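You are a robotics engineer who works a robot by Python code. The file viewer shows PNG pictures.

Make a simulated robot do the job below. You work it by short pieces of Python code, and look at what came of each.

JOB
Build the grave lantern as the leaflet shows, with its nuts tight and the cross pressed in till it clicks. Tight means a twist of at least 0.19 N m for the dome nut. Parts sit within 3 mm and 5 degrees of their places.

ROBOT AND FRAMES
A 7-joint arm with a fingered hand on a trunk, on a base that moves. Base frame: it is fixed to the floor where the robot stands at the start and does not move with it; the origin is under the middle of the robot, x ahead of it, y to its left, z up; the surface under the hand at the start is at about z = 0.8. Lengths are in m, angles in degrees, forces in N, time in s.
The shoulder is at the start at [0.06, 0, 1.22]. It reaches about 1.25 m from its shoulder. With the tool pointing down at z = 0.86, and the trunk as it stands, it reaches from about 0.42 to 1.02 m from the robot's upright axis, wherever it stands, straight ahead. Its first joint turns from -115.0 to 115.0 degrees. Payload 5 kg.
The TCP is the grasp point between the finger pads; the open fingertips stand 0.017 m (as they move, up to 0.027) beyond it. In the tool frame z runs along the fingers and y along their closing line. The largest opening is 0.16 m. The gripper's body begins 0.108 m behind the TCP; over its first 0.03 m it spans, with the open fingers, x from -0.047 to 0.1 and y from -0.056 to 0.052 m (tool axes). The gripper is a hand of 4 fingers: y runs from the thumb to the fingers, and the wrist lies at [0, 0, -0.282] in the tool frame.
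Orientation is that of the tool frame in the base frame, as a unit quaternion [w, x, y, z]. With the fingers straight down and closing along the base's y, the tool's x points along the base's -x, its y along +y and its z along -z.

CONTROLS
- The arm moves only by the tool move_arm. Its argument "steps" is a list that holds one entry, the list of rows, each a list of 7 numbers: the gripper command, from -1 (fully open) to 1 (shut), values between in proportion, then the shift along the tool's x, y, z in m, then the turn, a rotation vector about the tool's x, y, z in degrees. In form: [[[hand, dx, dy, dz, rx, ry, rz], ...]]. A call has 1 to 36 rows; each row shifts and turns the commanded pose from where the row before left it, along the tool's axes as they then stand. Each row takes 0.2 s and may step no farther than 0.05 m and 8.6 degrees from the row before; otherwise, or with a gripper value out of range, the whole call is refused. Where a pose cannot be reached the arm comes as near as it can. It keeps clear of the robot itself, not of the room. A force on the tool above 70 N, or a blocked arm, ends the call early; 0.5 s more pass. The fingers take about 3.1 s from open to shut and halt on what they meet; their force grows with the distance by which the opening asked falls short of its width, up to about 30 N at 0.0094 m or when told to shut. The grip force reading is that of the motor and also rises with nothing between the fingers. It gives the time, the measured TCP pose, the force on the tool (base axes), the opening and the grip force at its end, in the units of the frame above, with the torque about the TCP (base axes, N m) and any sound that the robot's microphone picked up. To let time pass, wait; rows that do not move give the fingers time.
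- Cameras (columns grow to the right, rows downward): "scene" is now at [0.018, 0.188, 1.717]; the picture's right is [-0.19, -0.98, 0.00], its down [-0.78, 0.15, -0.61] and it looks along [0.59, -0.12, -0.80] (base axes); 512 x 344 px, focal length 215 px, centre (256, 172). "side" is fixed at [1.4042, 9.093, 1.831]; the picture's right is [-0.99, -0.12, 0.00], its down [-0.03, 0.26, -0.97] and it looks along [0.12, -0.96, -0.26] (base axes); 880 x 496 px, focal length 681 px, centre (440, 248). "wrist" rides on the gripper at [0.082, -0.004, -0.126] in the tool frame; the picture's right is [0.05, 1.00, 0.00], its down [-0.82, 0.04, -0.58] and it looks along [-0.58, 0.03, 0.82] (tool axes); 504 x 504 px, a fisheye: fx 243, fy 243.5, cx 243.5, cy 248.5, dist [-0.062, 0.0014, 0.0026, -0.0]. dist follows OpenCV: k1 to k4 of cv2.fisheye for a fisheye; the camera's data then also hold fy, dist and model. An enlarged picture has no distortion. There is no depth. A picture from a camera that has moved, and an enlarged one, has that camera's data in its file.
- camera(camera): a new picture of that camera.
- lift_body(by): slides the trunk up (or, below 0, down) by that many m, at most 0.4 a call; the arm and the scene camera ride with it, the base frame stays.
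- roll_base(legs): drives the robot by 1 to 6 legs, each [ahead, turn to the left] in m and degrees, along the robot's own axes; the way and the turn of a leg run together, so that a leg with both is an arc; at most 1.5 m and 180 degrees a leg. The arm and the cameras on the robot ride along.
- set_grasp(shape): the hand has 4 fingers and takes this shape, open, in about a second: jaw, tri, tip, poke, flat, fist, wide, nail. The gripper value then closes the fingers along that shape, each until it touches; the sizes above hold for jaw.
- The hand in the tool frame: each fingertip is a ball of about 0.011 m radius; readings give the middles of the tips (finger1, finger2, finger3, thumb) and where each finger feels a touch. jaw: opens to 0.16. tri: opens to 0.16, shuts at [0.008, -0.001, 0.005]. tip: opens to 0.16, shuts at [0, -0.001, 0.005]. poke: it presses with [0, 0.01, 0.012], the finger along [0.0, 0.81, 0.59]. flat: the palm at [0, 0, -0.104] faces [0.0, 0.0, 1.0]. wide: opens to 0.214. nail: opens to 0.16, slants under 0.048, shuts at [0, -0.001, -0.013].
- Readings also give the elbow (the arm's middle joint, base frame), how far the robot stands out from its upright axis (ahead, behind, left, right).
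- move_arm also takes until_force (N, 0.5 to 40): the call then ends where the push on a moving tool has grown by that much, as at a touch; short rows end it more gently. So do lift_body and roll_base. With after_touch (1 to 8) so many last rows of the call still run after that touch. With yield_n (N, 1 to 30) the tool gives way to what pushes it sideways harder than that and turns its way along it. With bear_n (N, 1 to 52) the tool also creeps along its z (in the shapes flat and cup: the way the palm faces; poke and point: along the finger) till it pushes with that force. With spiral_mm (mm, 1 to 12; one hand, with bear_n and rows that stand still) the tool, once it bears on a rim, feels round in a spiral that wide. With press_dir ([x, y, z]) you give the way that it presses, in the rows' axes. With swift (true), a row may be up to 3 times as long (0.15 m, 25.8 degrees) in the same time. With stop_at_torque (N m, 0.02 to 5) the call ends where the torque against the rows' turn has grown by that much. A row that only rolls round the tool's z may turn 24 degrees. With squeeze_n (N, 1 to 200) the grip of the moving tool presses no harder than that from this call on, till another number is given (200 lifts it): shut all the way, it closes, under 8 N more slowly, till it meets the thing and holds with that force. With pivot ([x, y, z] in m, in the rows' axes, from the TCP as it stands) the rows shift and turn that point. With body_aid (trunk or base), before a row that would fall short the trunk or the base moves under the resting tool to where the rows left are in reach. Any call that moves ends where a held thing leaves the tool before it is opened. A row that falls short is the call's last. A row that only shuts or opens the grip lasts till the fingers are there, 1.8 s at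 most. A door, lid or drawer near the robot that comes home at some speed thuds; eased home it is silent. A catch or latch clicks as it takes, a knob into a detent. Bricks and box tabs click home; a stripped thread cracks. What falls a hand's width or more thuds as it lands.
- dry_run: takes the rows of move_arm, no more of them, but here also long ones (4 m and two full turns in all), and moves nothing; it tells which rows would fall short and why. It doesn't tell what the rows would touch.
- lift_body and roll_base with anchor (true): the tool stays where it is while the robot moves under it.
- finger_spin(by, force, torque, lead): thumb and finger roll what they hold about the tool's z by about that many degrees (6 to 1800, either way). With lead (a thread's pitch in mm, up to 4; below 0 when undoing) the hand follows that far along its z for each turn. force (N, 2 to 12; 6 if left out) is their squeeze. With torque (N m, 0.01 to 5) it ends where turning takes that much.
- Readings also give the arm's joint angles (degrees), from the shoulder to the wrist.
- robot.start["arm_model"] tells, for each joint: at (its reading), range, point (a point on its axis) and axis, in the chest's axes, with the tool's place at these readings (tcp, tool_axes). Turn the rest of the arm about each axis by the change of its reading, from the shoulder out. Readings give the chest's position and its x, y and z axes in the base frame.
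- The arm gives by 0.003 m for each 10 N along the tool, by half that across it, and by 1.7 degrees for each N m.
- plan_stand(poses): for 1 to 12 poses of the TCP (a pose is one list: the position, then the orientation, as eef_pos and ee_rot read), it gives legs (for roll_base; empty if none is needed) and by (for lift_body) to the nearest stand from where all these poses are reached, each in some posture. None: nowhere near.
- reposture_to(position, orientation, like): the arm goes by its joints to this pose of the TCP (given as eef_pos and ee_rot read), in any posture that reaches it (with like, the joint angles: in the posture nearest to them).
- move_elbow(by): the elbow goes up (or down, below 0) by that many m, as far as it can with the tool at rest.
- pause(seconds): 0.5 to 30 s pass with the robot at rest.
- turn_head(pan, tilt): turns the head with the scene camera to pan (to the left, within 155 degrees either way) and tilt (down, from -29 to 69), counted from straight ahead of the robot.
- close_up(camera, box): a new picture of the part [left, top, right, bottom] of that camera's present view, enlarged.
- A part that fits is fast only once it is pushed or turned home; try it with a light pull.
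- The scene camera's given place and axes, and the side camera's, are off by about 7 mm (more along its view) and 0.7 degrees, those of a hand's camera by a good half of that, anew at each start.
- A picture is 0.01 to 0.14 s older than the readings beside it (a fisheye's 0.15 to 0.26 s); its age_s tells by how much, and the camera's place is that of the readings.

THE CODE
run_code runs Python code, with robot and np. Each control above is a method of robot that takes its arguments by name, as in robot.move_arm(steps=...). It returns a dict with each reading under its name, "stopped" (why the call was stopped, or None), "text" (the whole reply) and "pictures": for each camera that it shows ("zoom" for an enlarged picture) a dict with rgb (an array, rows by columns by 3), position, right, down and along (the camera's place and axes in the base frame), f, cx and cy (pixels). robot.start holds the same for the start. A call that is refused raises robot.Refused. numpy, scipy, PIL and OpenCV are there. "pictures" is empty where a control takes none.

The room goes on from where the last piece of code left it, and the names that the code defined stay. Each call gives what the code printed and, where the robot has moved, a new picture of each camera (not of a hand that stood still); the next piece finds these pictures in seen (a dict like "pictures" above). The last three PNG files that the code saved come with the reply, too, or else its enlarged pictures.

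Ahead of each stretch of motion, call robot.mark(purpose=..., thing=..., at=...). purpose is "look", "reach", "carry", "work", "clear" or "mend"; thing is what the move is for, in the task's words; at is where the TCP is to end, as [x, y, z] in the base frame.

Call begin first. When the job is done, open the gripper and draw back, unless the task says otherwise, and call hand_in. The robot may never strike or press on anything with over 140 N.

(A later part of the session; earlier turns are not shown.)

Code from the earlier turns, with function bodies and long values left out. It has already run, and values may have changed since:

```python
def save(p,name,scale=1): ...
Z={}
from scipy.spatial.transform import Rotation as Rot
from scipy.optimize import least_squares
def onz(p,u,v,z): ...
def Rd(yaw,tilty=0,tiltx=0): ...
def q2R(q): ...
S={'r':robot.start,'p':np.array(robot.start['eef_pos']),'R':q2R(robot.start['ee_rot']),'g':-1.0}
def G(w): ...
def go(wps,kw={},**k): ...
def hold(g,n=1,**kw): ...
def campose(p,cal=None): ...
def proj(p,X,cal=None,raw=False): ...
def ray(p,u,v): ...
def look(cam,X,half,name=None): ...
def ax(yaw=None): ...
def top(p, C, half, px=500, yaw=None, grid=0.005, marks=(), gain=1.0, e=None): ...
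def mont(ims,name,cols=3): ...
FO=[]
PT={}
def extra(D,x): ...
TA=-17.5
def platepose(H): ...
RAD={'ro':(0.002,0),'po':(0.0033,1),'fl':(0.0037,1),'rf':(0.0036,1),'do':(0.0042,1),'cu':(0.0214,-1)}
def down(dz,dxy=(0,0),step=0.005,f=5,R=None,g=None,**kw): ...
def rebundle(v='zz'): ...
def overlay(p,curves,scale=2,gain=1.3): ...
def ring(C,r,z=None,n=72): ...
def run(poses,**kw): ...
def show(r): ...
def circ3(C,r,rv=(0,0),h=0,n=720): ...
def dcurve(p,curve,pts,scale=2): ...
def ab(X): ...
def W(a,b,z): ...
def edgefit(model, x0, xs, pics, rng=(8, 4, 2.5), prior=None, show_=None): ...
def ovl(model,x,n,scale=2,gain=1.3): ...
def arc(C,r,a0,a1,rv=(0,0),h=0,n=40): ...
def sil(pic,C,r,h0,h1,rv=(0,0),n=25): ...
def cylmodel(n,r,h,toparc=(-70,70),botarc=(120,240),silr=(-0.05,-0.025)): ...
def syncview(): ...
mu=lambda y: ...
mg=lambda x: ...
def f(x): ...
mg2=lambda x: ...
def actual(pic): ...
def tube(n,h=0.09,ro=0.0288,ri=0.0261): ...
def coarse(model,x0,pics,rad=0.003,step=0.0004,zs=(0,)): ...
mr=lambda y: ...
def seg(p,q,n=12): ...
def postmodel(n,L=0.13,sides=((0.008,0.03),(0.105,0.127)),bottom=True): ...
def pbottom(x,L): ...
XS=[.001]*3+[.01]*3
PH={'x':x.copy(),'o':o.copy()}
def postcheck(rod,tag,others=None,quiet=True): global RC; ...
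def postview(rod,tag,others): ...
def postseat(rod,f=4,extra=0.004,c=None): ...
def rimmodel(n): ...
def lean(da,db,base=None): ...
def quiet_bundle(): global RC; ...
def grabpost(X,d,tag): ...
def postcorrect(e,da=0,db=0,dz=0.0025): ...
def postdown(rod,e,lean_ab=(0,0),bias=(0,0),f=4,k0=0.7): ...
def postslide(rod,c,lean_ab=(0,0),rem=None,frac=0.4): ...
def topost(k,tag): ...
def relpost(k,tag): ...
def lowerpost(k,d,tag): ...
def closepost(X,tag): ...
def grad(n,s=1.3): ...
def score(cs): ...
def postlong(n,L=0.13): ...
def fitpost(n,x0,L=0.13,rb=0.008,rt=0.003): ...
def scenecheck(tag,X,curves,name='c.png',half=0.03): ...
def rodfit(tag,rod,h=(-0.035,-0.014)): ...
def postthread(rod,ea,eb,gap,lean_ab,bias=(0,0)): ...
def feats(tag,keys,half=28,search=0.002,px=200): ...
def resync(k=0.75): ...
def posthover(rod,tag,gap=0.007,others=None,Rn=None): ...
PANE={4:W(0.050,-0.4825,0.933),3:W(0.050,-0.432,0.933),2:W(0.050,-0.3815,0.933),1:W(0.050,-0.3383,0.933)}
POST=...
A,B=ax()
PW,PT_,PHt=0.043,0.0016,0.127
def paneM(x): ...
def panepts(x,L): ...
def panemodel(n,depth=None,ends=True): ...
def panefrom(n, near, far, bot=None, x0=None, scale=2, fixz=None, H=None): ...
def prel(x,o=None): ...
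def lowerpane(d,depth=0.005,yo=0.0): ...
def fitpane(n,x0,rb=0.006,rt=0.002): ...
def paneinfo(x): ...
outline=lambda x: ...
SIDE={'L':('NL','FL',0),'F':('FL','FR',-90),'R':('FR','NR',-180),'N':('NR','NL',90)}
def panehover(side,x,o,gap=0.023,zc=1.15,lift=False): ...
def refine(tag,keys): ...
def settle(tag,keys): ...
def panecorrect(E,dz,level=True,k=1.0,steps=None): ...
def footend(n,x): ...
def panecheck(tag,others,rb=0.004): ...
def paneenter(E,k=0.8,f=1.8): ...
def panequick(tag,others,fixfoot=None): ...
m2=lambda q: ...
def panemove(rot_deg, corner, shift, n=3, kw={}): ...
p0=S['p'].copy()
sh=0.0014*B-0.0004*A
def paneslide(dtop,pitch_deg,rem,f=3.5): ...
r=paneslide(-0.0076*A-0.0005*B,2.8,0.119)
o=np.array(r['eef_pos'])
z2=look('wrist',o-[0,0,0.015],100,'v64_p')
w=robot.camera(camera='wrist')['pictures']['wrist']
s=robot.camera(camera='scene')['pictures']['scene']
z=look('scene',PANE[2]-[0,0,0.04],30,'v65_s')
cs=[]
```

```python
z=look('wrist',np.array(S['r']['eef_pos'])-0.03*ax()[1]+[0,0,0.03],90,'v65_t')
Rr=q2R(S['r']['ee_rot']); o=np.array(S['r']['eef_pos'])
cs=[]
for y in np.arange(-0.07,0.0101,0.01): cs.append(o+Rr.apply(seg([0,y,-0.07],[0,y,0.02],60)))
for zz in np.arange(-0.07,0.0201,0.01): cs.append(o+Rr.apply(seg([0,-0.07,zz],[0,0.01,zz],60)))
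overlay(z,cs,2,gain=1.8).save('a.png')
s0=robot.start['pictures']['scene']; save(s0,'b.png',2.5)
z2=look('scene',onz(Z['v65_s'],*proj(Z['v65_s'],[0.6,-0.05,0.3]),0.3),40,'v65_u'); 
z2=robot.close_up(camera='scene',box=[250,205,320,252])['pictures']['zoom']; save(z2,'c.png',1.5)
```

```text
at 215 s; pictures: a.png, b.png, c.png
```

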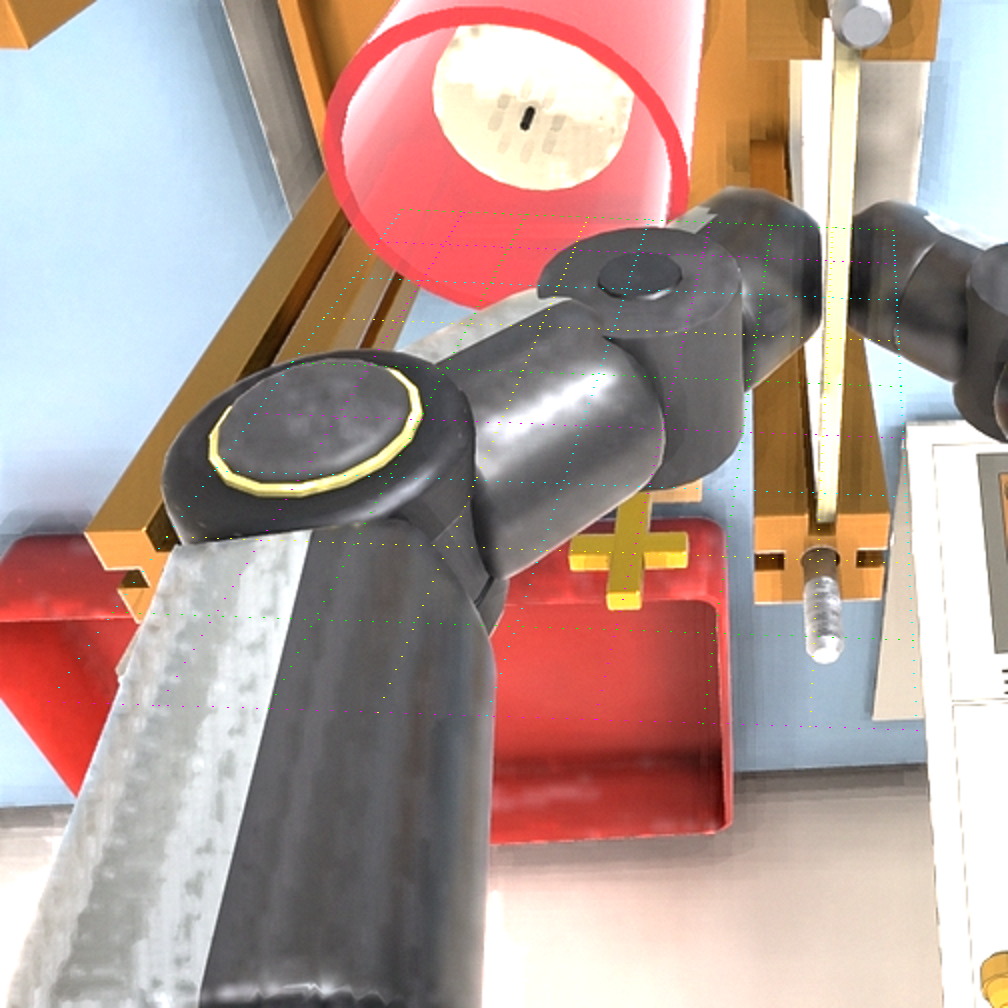

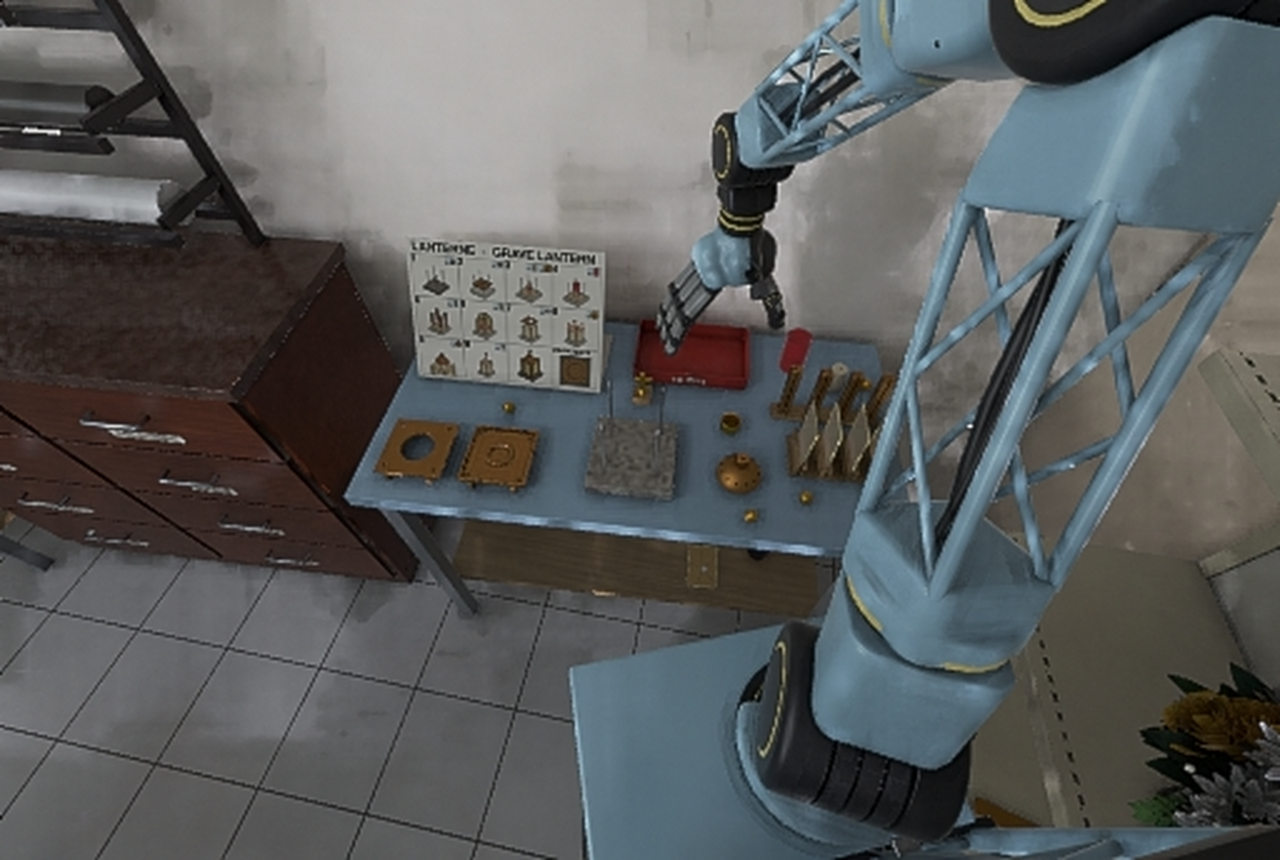

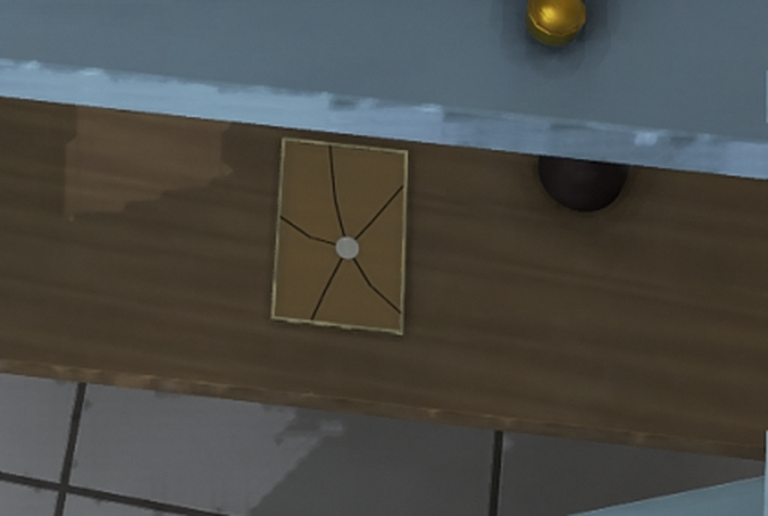

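```python
s0=dict(robot.start['pictures']['scene']); s0['cam']='scene'; s0['view']=0; s0['dp'],s0['dr']=Z['s_pl']['dp'],Z['s_pl']['dr']
try:
    BL=onz(s0,418/2.5,378/2.5,0.8); BR=onz(s0,601/2.5,392/2.5,0.8); e=(BR-BL)/np.linalg.norm(BR-BL)
    o,d=ray(s0,607/2.5,252/2.5); TR=o+d*((BR-o)@e)/(d@e); print('leaflet',ab(BL),ab(BR),ab(TR))
except Exception as ex: print(ex)
A,B=ax()
robot.mark(purpose="clear",thing="glass pane",at=[0.64,0.1255,1.02])
hold(G(0.016),1)
p0=S['p'].copy(); t=W(0.05,-0.3375,0.958)
robot.mark(purpose="reach",thing="glass pane",at=[float(t[0]),float(t[1]),0.927])
go([(p0+[0,0,0.03],S['R']),(np.r_[p0[:2],1.035],Rd(TA+0.4)),(np.r_[t[:2],1.025],None),(t,None)],rad=0.045,v=0.04,acc=0.009)
look('wrist',PANE[1]-[0,0,0.02],90,'v66_p')
x0=np.r_[PANE[1],0,0,0]
x,m=fitpane('v66_p',x0,rt=0.004); paneinfo(x); d=prel(x)
ovl(m,x,'v66_p',2).save('a.png')
```

```text
leaflet [0.1657 0.5173 0.8   ] [0.175  0.0946 0.8   ] [0.3538 0.0985 1.0417]
t 216.4 pos [0.6399, 0.1256, 0.9529] yaw -17.11 zax [0.0418 0.0765] F [-0.2, -1.2, 0.3] M [0.01, 0.0, 0.01] w 0.0184 gf 0.1 | err mm [ 1.4 -1.6 -0.1]
   >> mean force: [0.02, -0.17, 0.42]
t 220.4 pos [0.5696, -0.2594, 0.9582] yaw -17.02 zax [ 0.0017 -0.0023] F [-0.3, -0.3, -0.7] M [-0.01, 0.01, -0.01] w 0.0189 gf 0.1 | err mm [ 1.  -1.2  0.2]
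edgefit median px 0.16
pane top [ 0.0519 -0.3376  0.9292] rot [ 1.43 -1.36  0.15] foot corners [ 0.012  -0.3345  0.8013] [ 0.0979 -0.3343  0.8033]
pane top [ 0.0519 -0.3376  0.9292] rot [ 1.4317 -1.3621  0.1491] in tool mm [-0.5229  0.8153 28.9844]
at 220 s; pictures: scene, wrist, side, a.png
```

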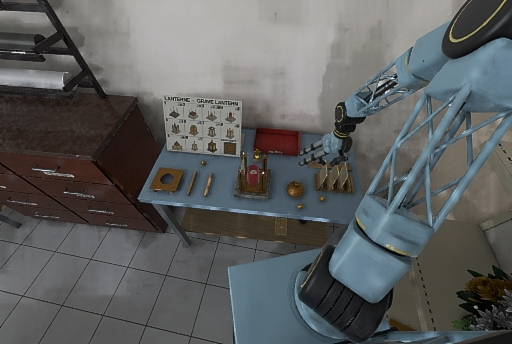

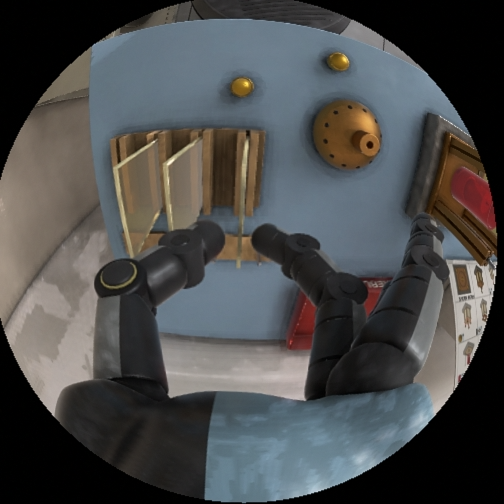

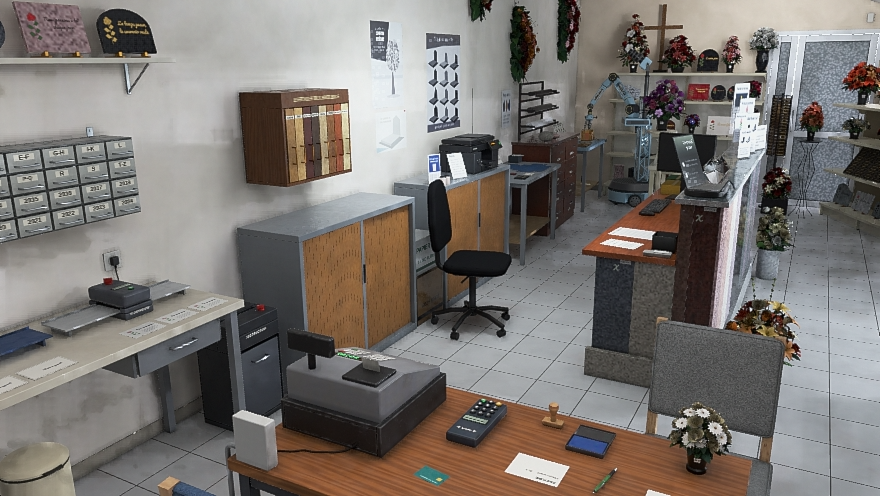

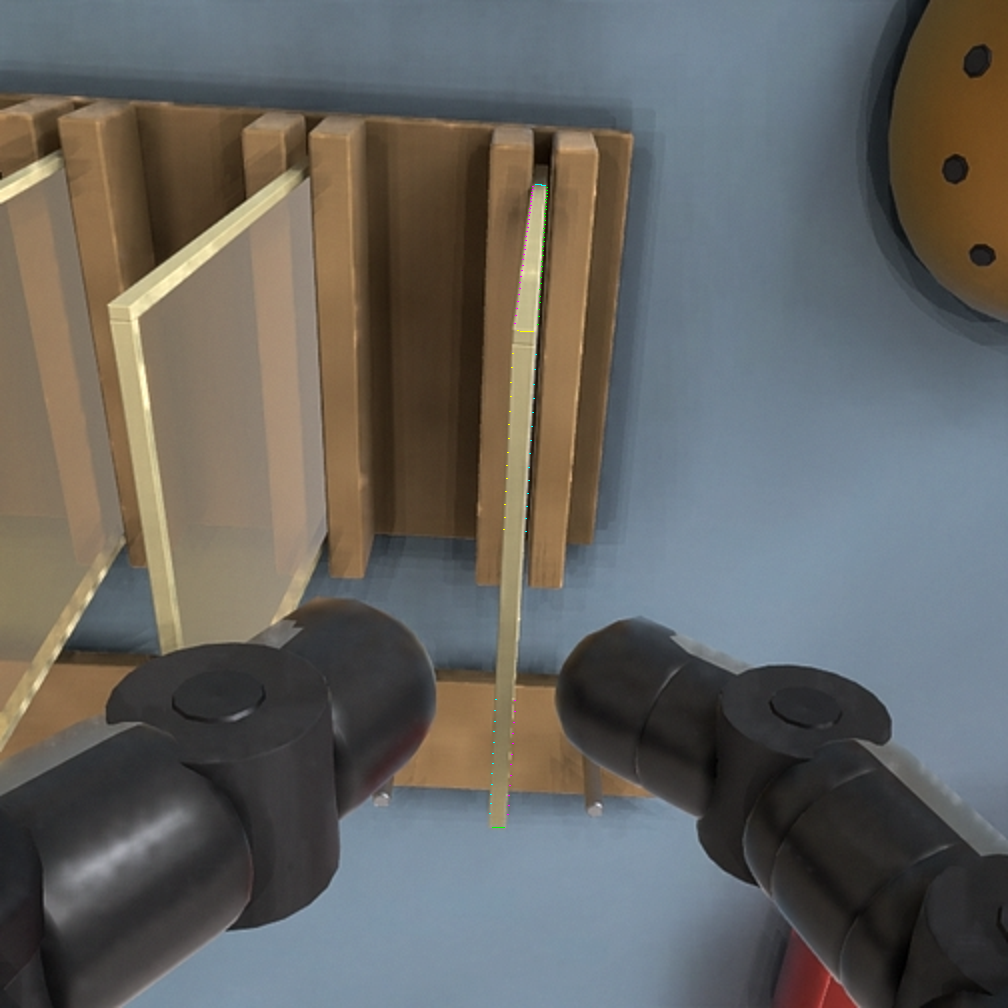

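```python
x=panefrom('v66_p',(525,331),(498,828),None,np.r_[PANE[1],np.radians(1.4),0,0]); paneinfo(x); d=prel(x)
assert abs(x[2]-0.933)<0.003
r=lowerpane(d,depth=0.0065,yo=-0.0018)
print(ab(np.array(r['eef_pos'])))
if not r['stopped']:
    r=run([(S['p'],S['R'],1.0)],squeeze_n=14)
    print(r['text'].split('touch')[1][:120])
    if abs(r['width'])<0.004 and np.linalg.norm(r['contact_force'])<3.5:
        robot.mark(purpose="carry",thing="glass pane",at=[float(W(0.05,0,0)[0]),float(W(0.05,0,0)[1]),0.954])
        p0=S['p'].copy(); r=run([(p0+[0,0,h],S['R'],1.0) for h in(0.004,0.011,0.021,0.033,0.045,0.055,0.06)])
look('wrist',np.array(S['r']['eef_pos'])-[0,0,0.025],100,'v67_p')
x1=x.copy(); x1[:3]=np.array(S['r']['eef_pos'])+[0,0,0.0065]-0.001*B; x1[3]=np.radians(-3)
x1,m=fitpane('v67_p',x1,rb=0.01); paneinfo(x1); prel(x1); ovl(m,x1,'v67_p',2).save('a.png')
```

```text
pane top [ 0.051  -0.3376  0.9315] rot [ 1.4  -0.    0.19] foot corners [ 0.008  -0.3347  0.8045] [ 0.094  -0.3344  0.8045]
pane top [ 0.051  -0.3376  0.9315] rot [ 1.4    -0.      0.1895] in tool mm [ 0.4396  0.7683 26.7125]
t 222.2 pos [0.5705, -0.2546, 0.9249] yaw -17.02 zax [ 0.0017 -0.0023] F [-0.2, 0.5, 0.3] M [-0.02, -0.01, -0.02] w 0.0189 gf 0.1 | err mm [1.5 1.1 0.1]
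[ 0.0508 -0.3335  0.9249]
t 223.9 pos [0.5708, -0.2548, 0.9244] yaw -17.02 zax [ 0.0017 -0.0023] F [-0.2, 0.8, 0.7] M [-0.03, 0.01, 0.04] w 0.0009 gf 14.2 | err mm [ 1.8  0.9 -0.4]
   >> mean force: [0.11, 0.01, 0.03]
   >> touch: [-, [-0.0002, 0.0001, 0.0057], -, [0.0002, -0.0025, 0.003]]
: [-, [-0.0002, 0.0001, 0.0057], -, [0.0002, -0.0025, 0.003]]
joint angles: [45.5, 38.0, 23.0, 118.0, -29.3, 29.4, -74.0
t 225.9 pos [0.5704, -0.2552, 0.987] yaw -17.02 zax [ 0.0017 -0.0023] F [0.8, -0.2, -1.0] M [0.01, -0.02, 0.01] w 0.0009 gf 13.5 | err mm [1.4 0.5 2.2]
   >> touch: [-, [-0.0002, -0.0003, 0.0047], -, [0.0002, -0.0035, 0.0042]]
edgefit median px 0.20
pane top [ 0.0499 -0.3348  0.9953] rot [0.21 0.43 0.15] foot corners [ 0.0059 -0.3344  0.8687] [ 0.0919 -0.3342  0.868 ]
pane top [ 0.0499 -0.3348  0.9953] rot [0.2141 0.429  0.1452] in tool mm [ 0.9654 -0.7104 -8.3505]
at 226 s; pictures: scene, wrist, side, a.png
```

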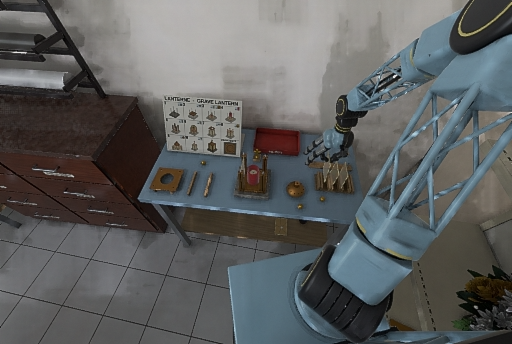

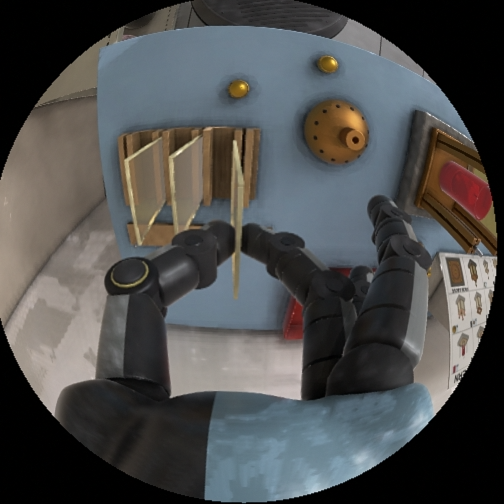

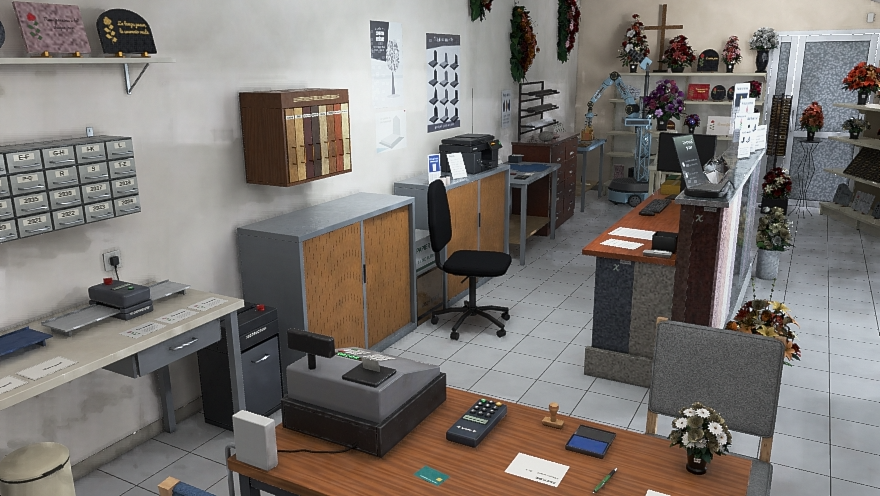

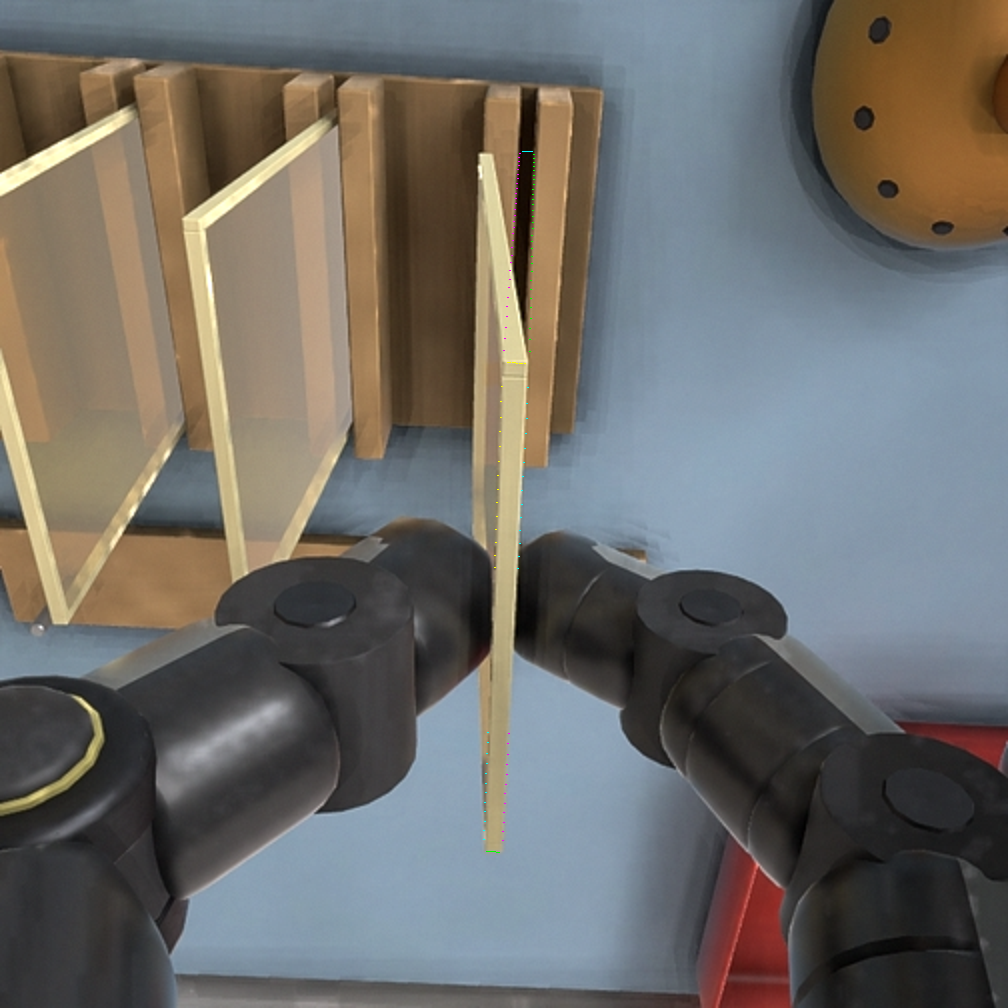

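```python
x1=panefrom('v67_p',(515,362),(494,852),(486,154),x1); paneinfo(x1)
x1=edgefit(panemodel('v67_p'),x1,XS,['v67_p'],rng=(2.5,2)); paneinfo(x1); prel(x1); ovl(panemodel('v67_p'),x1,'v67_p',2).save('a.png')
look('scene',W(0,0,0.93),24,'v67_s'); syncview()
z=Z['v67_s']; cs=[]
for k,P in POST.items():
    cs.append(np.concatenate([seg(P+0.011*(s1*A+t1*B),P+0.011*(s2*A+t2*B),14) for (s1,t1),(s2,t2) in [((1,1),(1,-1)),((1,-1),(-1,-1)),((-1,-1),(-1,1)),((-1,1),(1,1))]]))
overlay(z,cs,2.4).save('b.png')
```

```text
pane top [ 0.05   -0.3347  0.9949] rot [-3.8  -0.02  0.41] foot corners [ 0.0071 -0.3434  0.8682] [ 0.0931 -0.3428  0.8682]
edgefit median px 0.13
pane top [ 0.05   -0.3347  0.9952] rot [-3.95  0.09  0.11] foot corners [ 0.0068 -0.3436  0.8686] [ 0.0928 -0.3434  0.8684]
pane top [ 0.05   -0.3347  0.9952] rot [-3.9491  0.0904  0.1131] in tool mm [ 0.8267 -0.6416 -8.1988]
at 226 s; pictures: a.png, b.png
```

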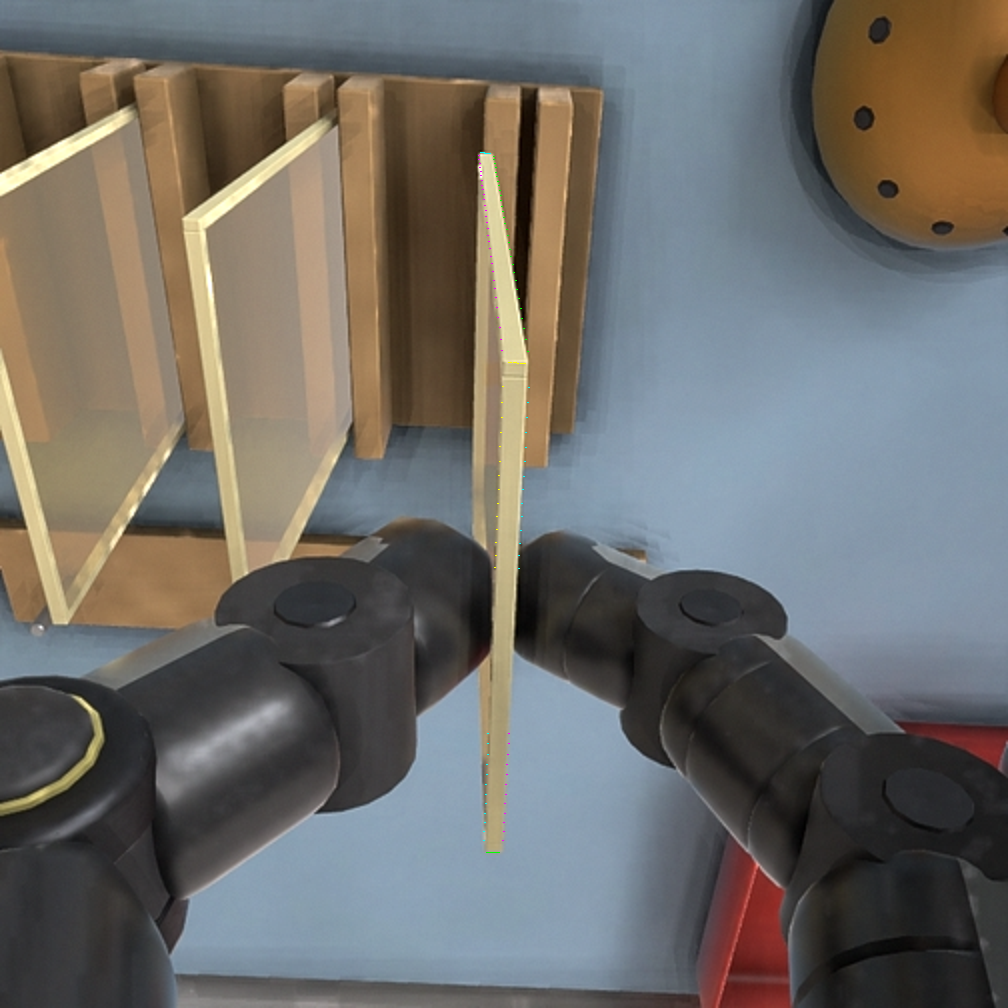

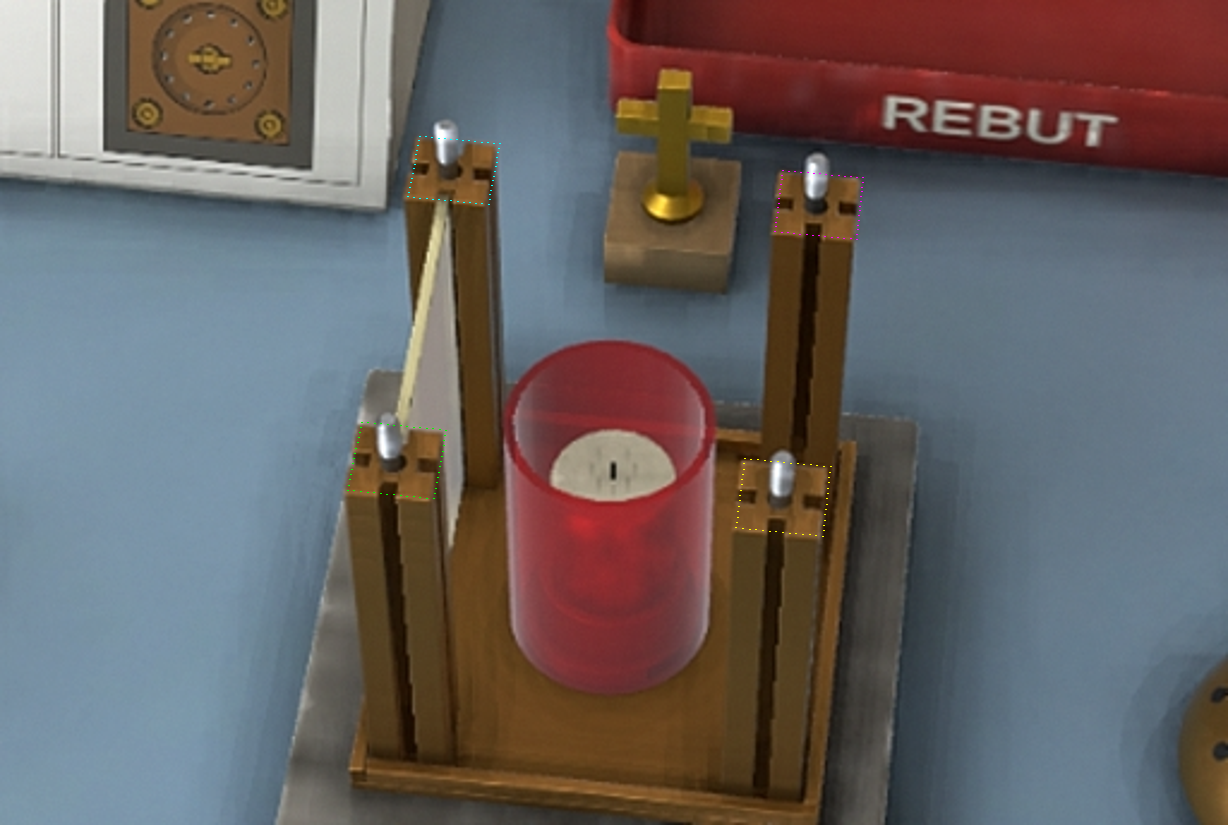

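```python
POST['FL']=W(0.0504,0.0492,0.9635)
def panehover2(side,x,o,gap=0.021,zc=1.15,pitch=2.8,bias=-0.0015):
    n_,f_,yw=SIDE[side]; mid=(POST[n_]+POST[f_])/2; ex,ey=ax(TA+yw); A,B=ax()
    rp=np.radians(pitch)*ey; Mdes=Rot.from_rotvec(rp)*Rot.from_euler('z',TA+yw,degrees=True); dR=Mdes*Rot.from_matrix(paneM(x)).inv()
    Rn=dR*S['R']; topc=mid+bias*ex+[0,0,gap+PW*np.sin(np.radians(pitch))]+Mdes.apply([0,0,PHt]); t=topc-dR.apply(x[:3]-o)
    robot.mark(purpose="carry",thing="glass pane",at=[float(mid[0]),float(mid[1]),0.954])
    p0=S['p'].copy(); dy=yw-np.degrees(x[5]); part=lambda k:Rot.from_euler('z',dy*k,degrees=True)*S['R']
    h=np.array([t[0],t[1],zc]); g=np.array([p0[0],p0[1],zc])
    r=go([(g,part(0.1 if p0[2]>1.06 else 0)),((g+h)/2,part(0.55)),(h,Rn),(t,None)],rad=0.06,v=0.04,acc=0.008,w=8.3)
    PH['x']=np.r_[topc,rp@A,rp@B,np.radians(yw)]; PH['o']=t.copy(); PH['side']=side
panehover2('F',x1,np.array(S['r']['eef_pos']))
E=panecheck('v68',['rodNR','rodNL','rodFR','rodFL','rfNR','rfNL','dome'])
```

```text
t 230.4 pos [0.6694, 0.0592, 1.1053] yaw -107.45 zax [0.0858 0.0284] F [-0.1, 0.6, -1.1] M [0.03, -0.02, 0.01] w 0.0009 gf 13.7 | err mm [0.1 1.3 0. ]
   >> touch: [-, [0.0002, -0.0001, 0.0042], -, [-0.0002, -0.001, 0.0041]]
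Traceback (most recent call last):
  File "code86", line 11, in panecheck
    x=PH['x'].copy(); x[:3]+=o-PH['o']; look('wrist',panepts(x,[[-PW-0.003,0,-PHt]])[0],21,tag+'_f'); settle(tag,others)
                                                                                                      ~~~~~~^^^^^^^^^^^^
  File "code85", line 14, in settle
    with contextlib.redirect_stdout(io.StringIO()): rebundle()
                                                    ~~~~~~~~^^
  File "code23", line 4, in rebundle
    bundle(verbose=v,extra=extra,sr=0.2)
    ~~~~~~^^^^^^^^^^^^^^^^^^^^^^^^^^^^^^
  File "code11", line 18, in bundle
    x0=np.r_[CAL['wrist'],CAL['scene'],np.zeros(6*len(views)),np.concatenate([PT.get(f,LAST.get(f,P.get(f))) for f in feats])]
                                                                                                  ^^^^^
AttributeError: 'numpy.ndarray' object has no attribute 'get'
at 230 s; pictures: scene, wrist, side, 526_zoom.png, 527_zoom.png, 528_zoom.png
```

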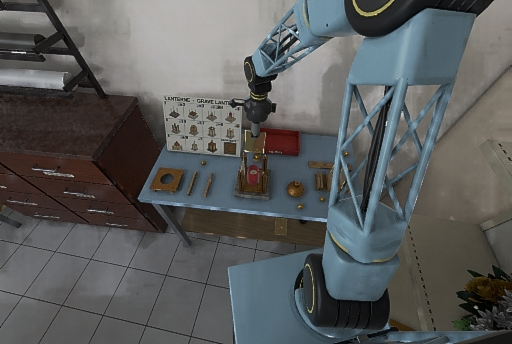

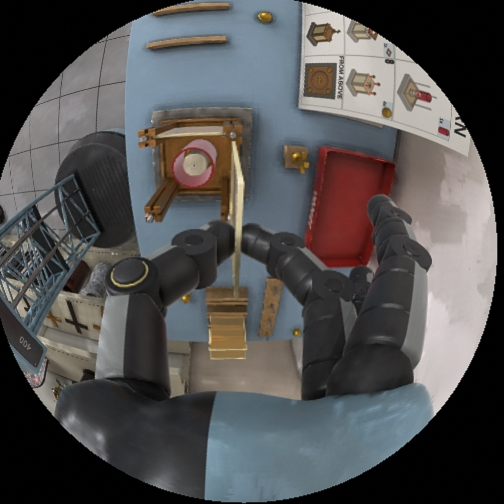

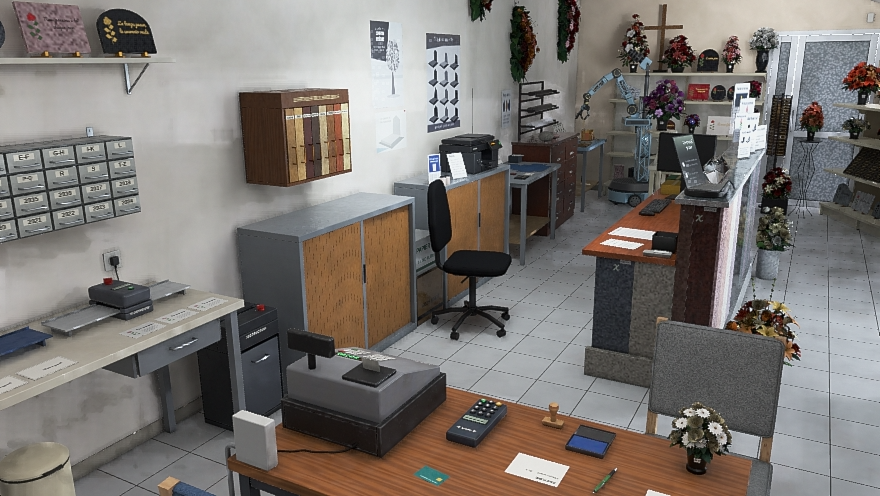

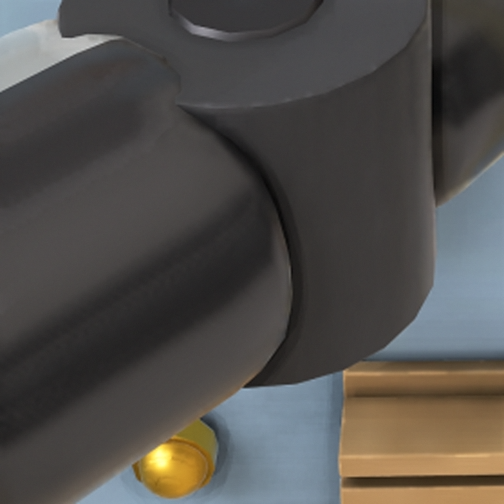

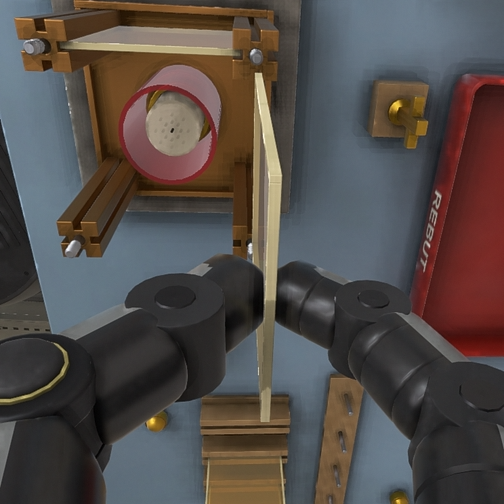

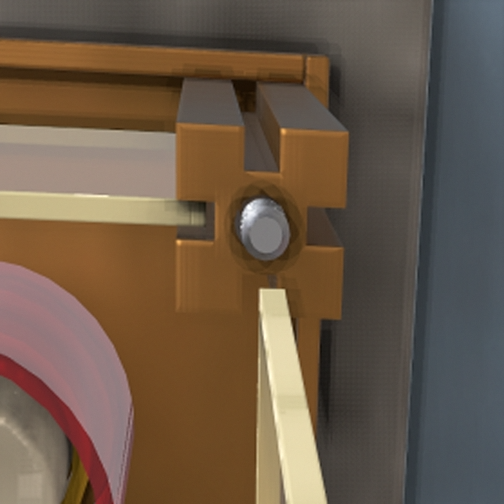

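```python
P={}
FO[:]=[o for o in FO if not o[1].startswith('v68_')]
print(RAD)
E=panecheck('v68',['rodNR','rodNL','rodFL','rfNR','rfFR'])
mont([top(Z['v68_'+k],PT[k],0.008,250,grid=0,marks=[(PT[k],0.002)],gain=1.4) for k in ['rodNR','rodNL','rodFL']],'b.png')
```

```text
{'ro': (0.002, 0), 'po': (0.0033, 1), 'fl': (0.0037, 1), 'rf': (0.0036, 1), 'do': (0.0042, 1), 'cu': (0.0214, -1)}
dropped rodFL 0.84
refs ['rodNR', 'rodNL'] dp [-0.1  0.1  0.6] [-0.09  0.36  0.09]
edgefit median px 0.19
edgefit median px 0.13
pane top [ 0.0512 -0.0037  1.1163] rot [  2.8    0.55 -89.88] foot corners [0.0499 0.0454 0.9916] [ 0.0501 -0.0405  0.9874]
edgefit median px 0.14
post FL [0.0505 0.0494 0.9635] was [0.0504 0.0492 0.9635] yaw -90.0
foot error mm: along -2.99, across near -0.58 far 0.77, gap 26.00 | play near -2.05 far 3.92
at 230 s; pictures: a.png, b.png
```

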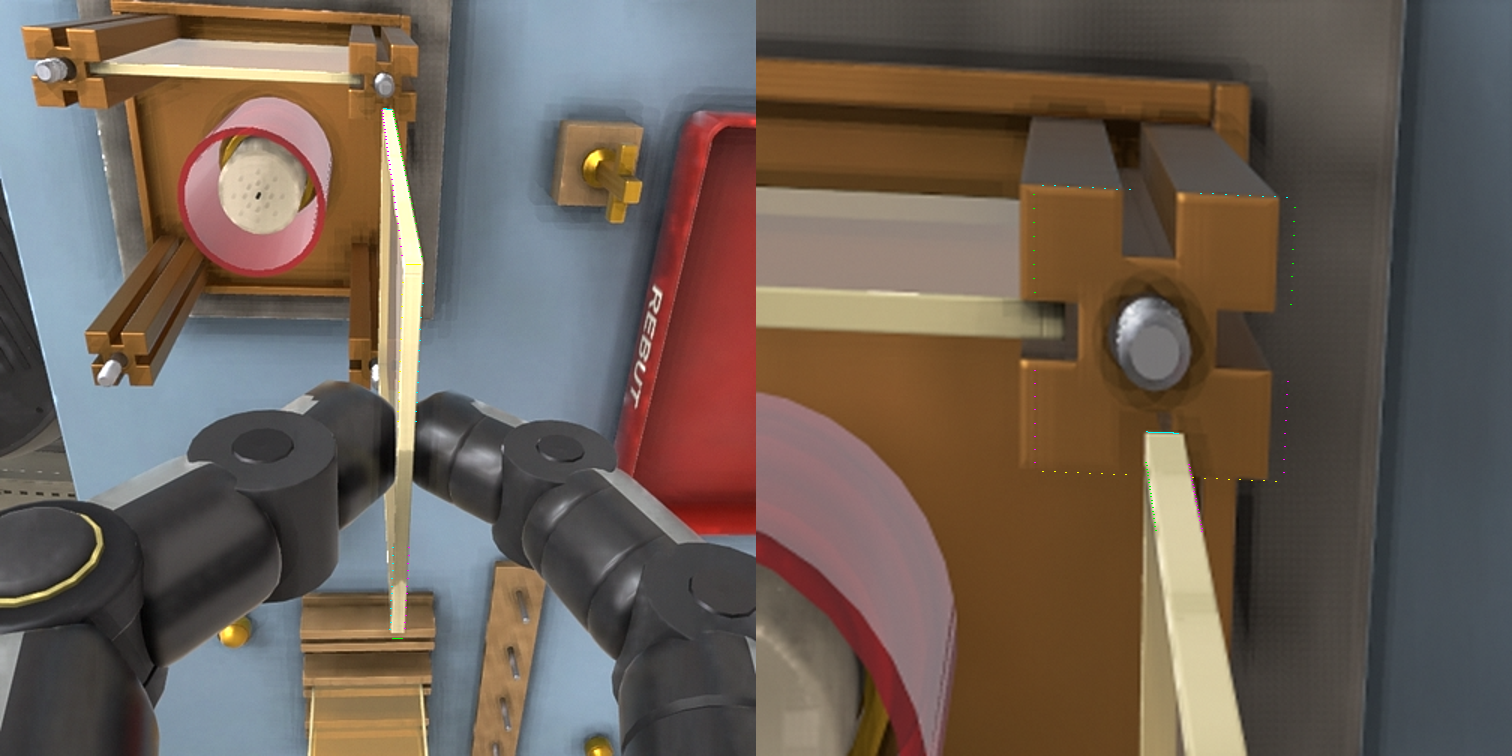

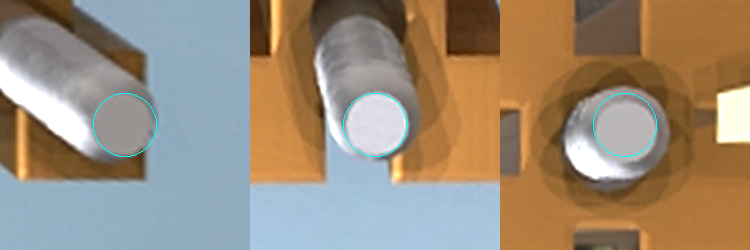

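```python
def topmodel(n,yw,half=None):
    def m(y):
        M=Rot.from_euler('z',TA+np.degrees(y[2]),degrees=True).as_matrix(); T=lambda c:(n,np.r_[y[0],y[1],0.9635]+c@M.T); h=0.011;g=0.0023;o=[]
        for s in((1,-1) if half is None else (half,)):
            o+=[T(seg([h,s*(g+.0007),0],[h,s*(h-.0007),0],8)),T(seg([-h,s*(g+.0007),0],[-h,s*(h-.0007),0],8)),T(seg([g+.0007,s*h,0],[h-.0007,s*h,0],8)),T(seg([-g-.0007,s*h,0],[-h+.0007,s*h,0],8))]
        return o
    return m
def posttop(n,k,yw,half=None,rad=0.002):
    m=topmodel(n,yw,half); y=np.r_[POST[k][:2],np.radians(yw)]
    d=coarse(lambda q:m(np.r_[q[:2],y[2]]),np.r_[y[:2],0],[n],rad=rad,step=0.0002); y[:2]+=d[:2]
    y=edgefit(m,y,[.001,.001,.01],[n],rng=(3,2)); X=np.r_[y[:2],0.9635]; print('post',k,ab(X),'was',ab(POST[k]),'yaw %.1f'%(np.degrees(y[2])-yw))
    return X,ovl(m,y,n,1.2,1.1)
def footerr():
    n_,f_,yw=SIDE[PH['side']]; ex,ey=ax(TA+yw); bt=panepts(PH['x'],[[-PW,0,-PHt],[PW,0,-PHt]]); e0=bt[0]-POST[n_]; e1=bt[1]-POST[f_]
    print('near: play %.2f across %.2f up %.2f | far: play %.2f across %.2f up %.2f'%((e0@ex-0.006)*1e3,e0@ey*1e3,e0[2]*1e3,(-e1@ex-0.006)*1e3,e1@ey*1e3,e1[2]*1e3))
    return np.array([[e0@ex-0.006,e0@ey,e0[2]],[-e1@ex-0.006,e1@ey,e1[2]]])
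def paneoutline(x): return [panepts(x,seg(p,q,60)) for p,q in [([-PW,0,0],[PW,0,0]),([PW,0,0],[PW,0,-PHt]),([PW,0,-PHt],[-PW,0,-PHt]),([-PW,0,-PHt],[-PW,0,0])]]
def postoutl():
    A,B=ax(); return [np.concatenate([seg(Q+0.011*(s1*A+t1*B),Q+0.011*(s2*A+t2*B),14) for (s1,t1),(s2,t2) in [((1,1),(1,-1)),((1,-1),(-1,-1)),((-1,-1),(-1,1)),((-1,1),(1,1))]]) for Q in POST.values()]
def adopt(n,ref):
    Z[n]['dp'],Z[n]['dr']=Z[ref].get('dp',np.zeros(3)),Z[ref].get('dr',np.zeros(3))
look('wrist',POST['FR'],21,'v68_g'); adopt('v68_g','v68_p')
X1,i1=posttop('v68_f','FL',-90); X2,i2=posttop('v68_g','FR',-90,half=-1)
POST['FL']=X1; POST['FR']=X2; footerr()
look('scene',W(0.05,0,1.02),26,'v68_s'); syncview()
mont([i1,i2],'a.png'); overlay(Z['v68_s'],paneoutline(PH['x'])+postoutl(),2.6).save('b.png')
```

```text
edgefit median px 0.30
post FL [0.0492 0.0494 0.9635] was [0.0504 0.0492 0.9635] yaw -0.1
edgefit median px 0.11
post FR [ 0.0489 -0.0496  0.9635] was [ 0.0493 -0.0504  0.9635] yaw 0.3
near: play -2.03 across 0.69 up 28.10 | far: play 3.13 across 1.16 up 23.89
at 230 s; pictures: a.png, b.png
```

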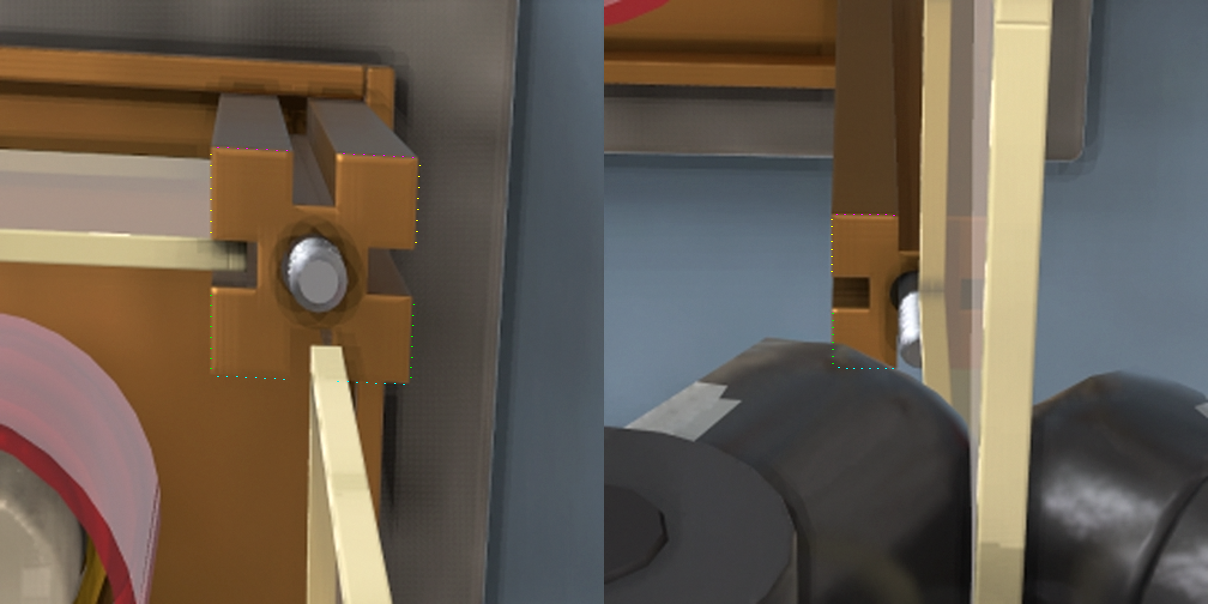

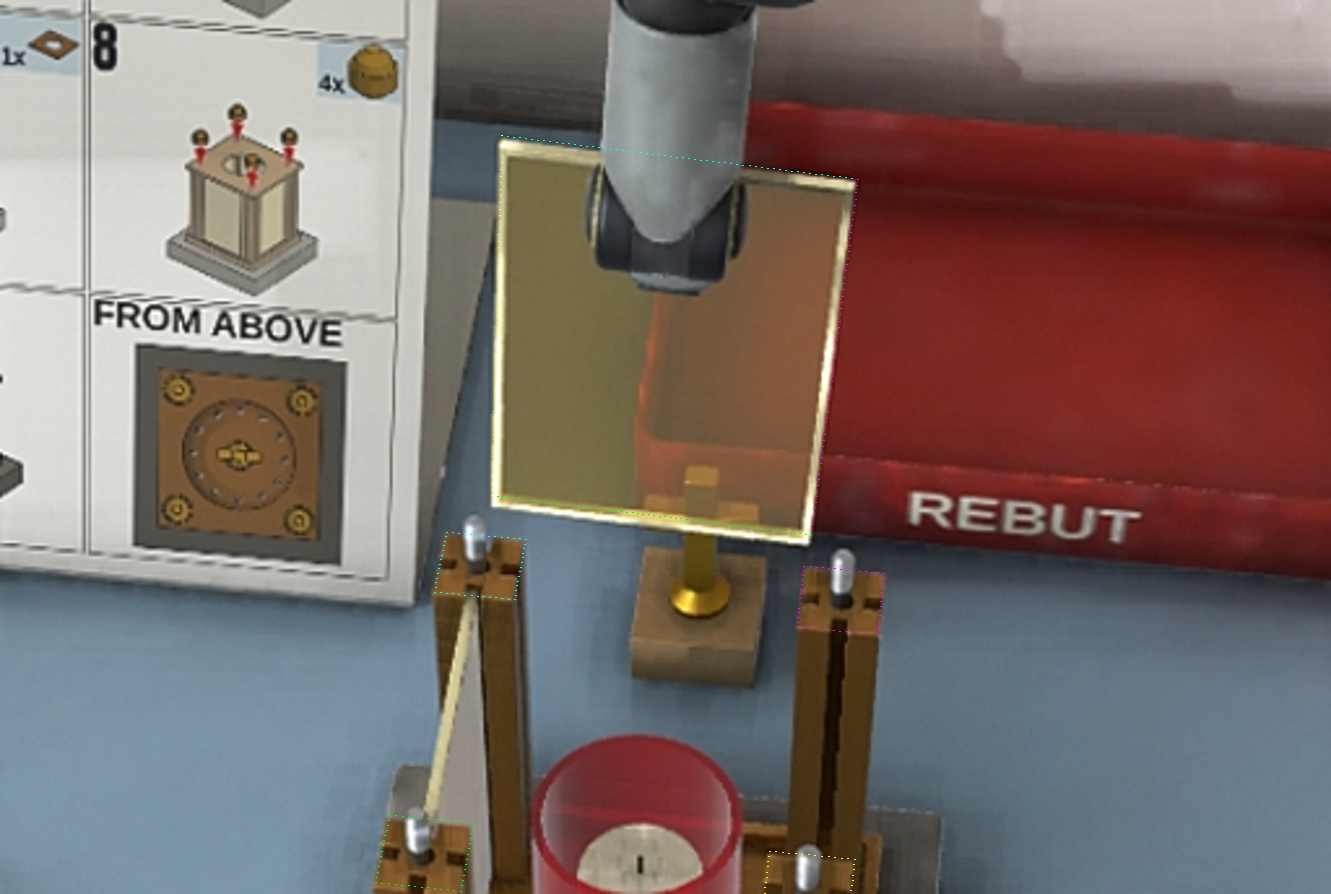

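```python
def handpose(n):
    z=Z[n]; o,M=campose(z); return o,M
def carryover(x,n0,n1):
    # same place relative to the wrist camera
    def fr(n):
        z=Z[n]; R=Rot.from_rotvec(z.get('dr',np.zeros(3)))*Rot.from_matrix(np.array([z[k] for k in('right','down','along')]).T); return campose(z)[0],Rot.from_matrix(campose(z)[1])
    return None
z0=Z['v67_p']; z1=Z['v68_p']
print([np.round(z['position'],4) for z in (z0,z1)],z0['along'],z1['along'],z0['f'],z1['f'],z0['cx'],z0['cy'],z1['cx'],z1['cy'])
```

```text
[array([ 0.4905, -0.2359,  1.1121]), array([0.6808, 0.1342, 1.2343])] [ 0.5645 -0.1413 -0.8133] [-0.074  -0.536  -0.8409] 503.1 503.9 262.3 318.8 280.2 314.0
at 230 s; pictures: none, as the robot has not moved
```

```python
def carryover(x,n0,n1):
    def fr(n):
        z=Z[n]; return campose(z)[0],Rot.from_rotvec(z.get('dr',np.zeros(3)))*q2R(z['rd']['ee_rot'])
    (o0,Q0),(o1,Q1)=fr(n0),fr(n1); dR=Q1*Q0.inv(); M=dR*Rot.from_matrix(paneM(x)); A,B=ax()
    yw=np.radians(SIDE[PH['side']][2])
    q=least_squares(lambda q:(Rot.from_matrix(paneM(np.r_[0,0,0,q]))*M.inv()).as_rotvec(),[0,0,yw]).x
    return np.r_[o1+dR.apply(x[:3]-o0),q]
def panefit2(tag,x,rng=(4,3,2),foot=True):
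    m=panemodel(tag+'_p')
    mf=lambda q:[(tag+'_f',panepts(q,seg([-PW,s*PT_,-PHt+0.003],[-PW,s*PT_,-PHt+0.035],20))) for s in(1,-1)]+[(tag+'_f',panepts(q,seg([-PW,-.001,-PHt],[-PW,.001,-PHt],20)))]
    m2=(lambda q:m(q)+mf(q)) if foot else m
    x=edgefit(m2,x,XS,[tag+'_p',tag+'_f'],rng=rng); return x,m2
xc=carryover(x1,'v67_p','v68_p'); paneinfo(xc)
x,m2=panefit2('v68',xc); paneinfo(x); PH['x']=x.copy(); PH['ref']='v68_p'; footerr()
mont([ovl(m2,xc,'v68_p',1.8),ovl(m2,x,'v68_p',1.8),ovl(m2,xc,'v68_f',1.8,1.0),ovl(m2,x,'v68_f',1.8,1.0)],'a.png',2)
overlay(Z['v68_s'],paneoutline(PH['x'])+postoutl(),2.6).save('b.png')
```

```text
pane top [ 0.0518 -0.0045  1.1146] rot [  3.08  -0.03 -90.01] foot corners [0.0519 0.0452 0.9901] [ 0.0519 -0.0406  0.9855]
edgefit median px 0.16
pane top [ 0.0512 -0.0038  1.1163] rot [  2.83  -0.35 -89.78] foot corners [0.0518 0.0454 0.9916] [ 0.0521 -0.0405  0.9873]
near: play -2.06 across 2.56 up 28.09 | far: play 3.16 across 3.22 up 23.85
at 230 s; pictures: a.png, b.png
```

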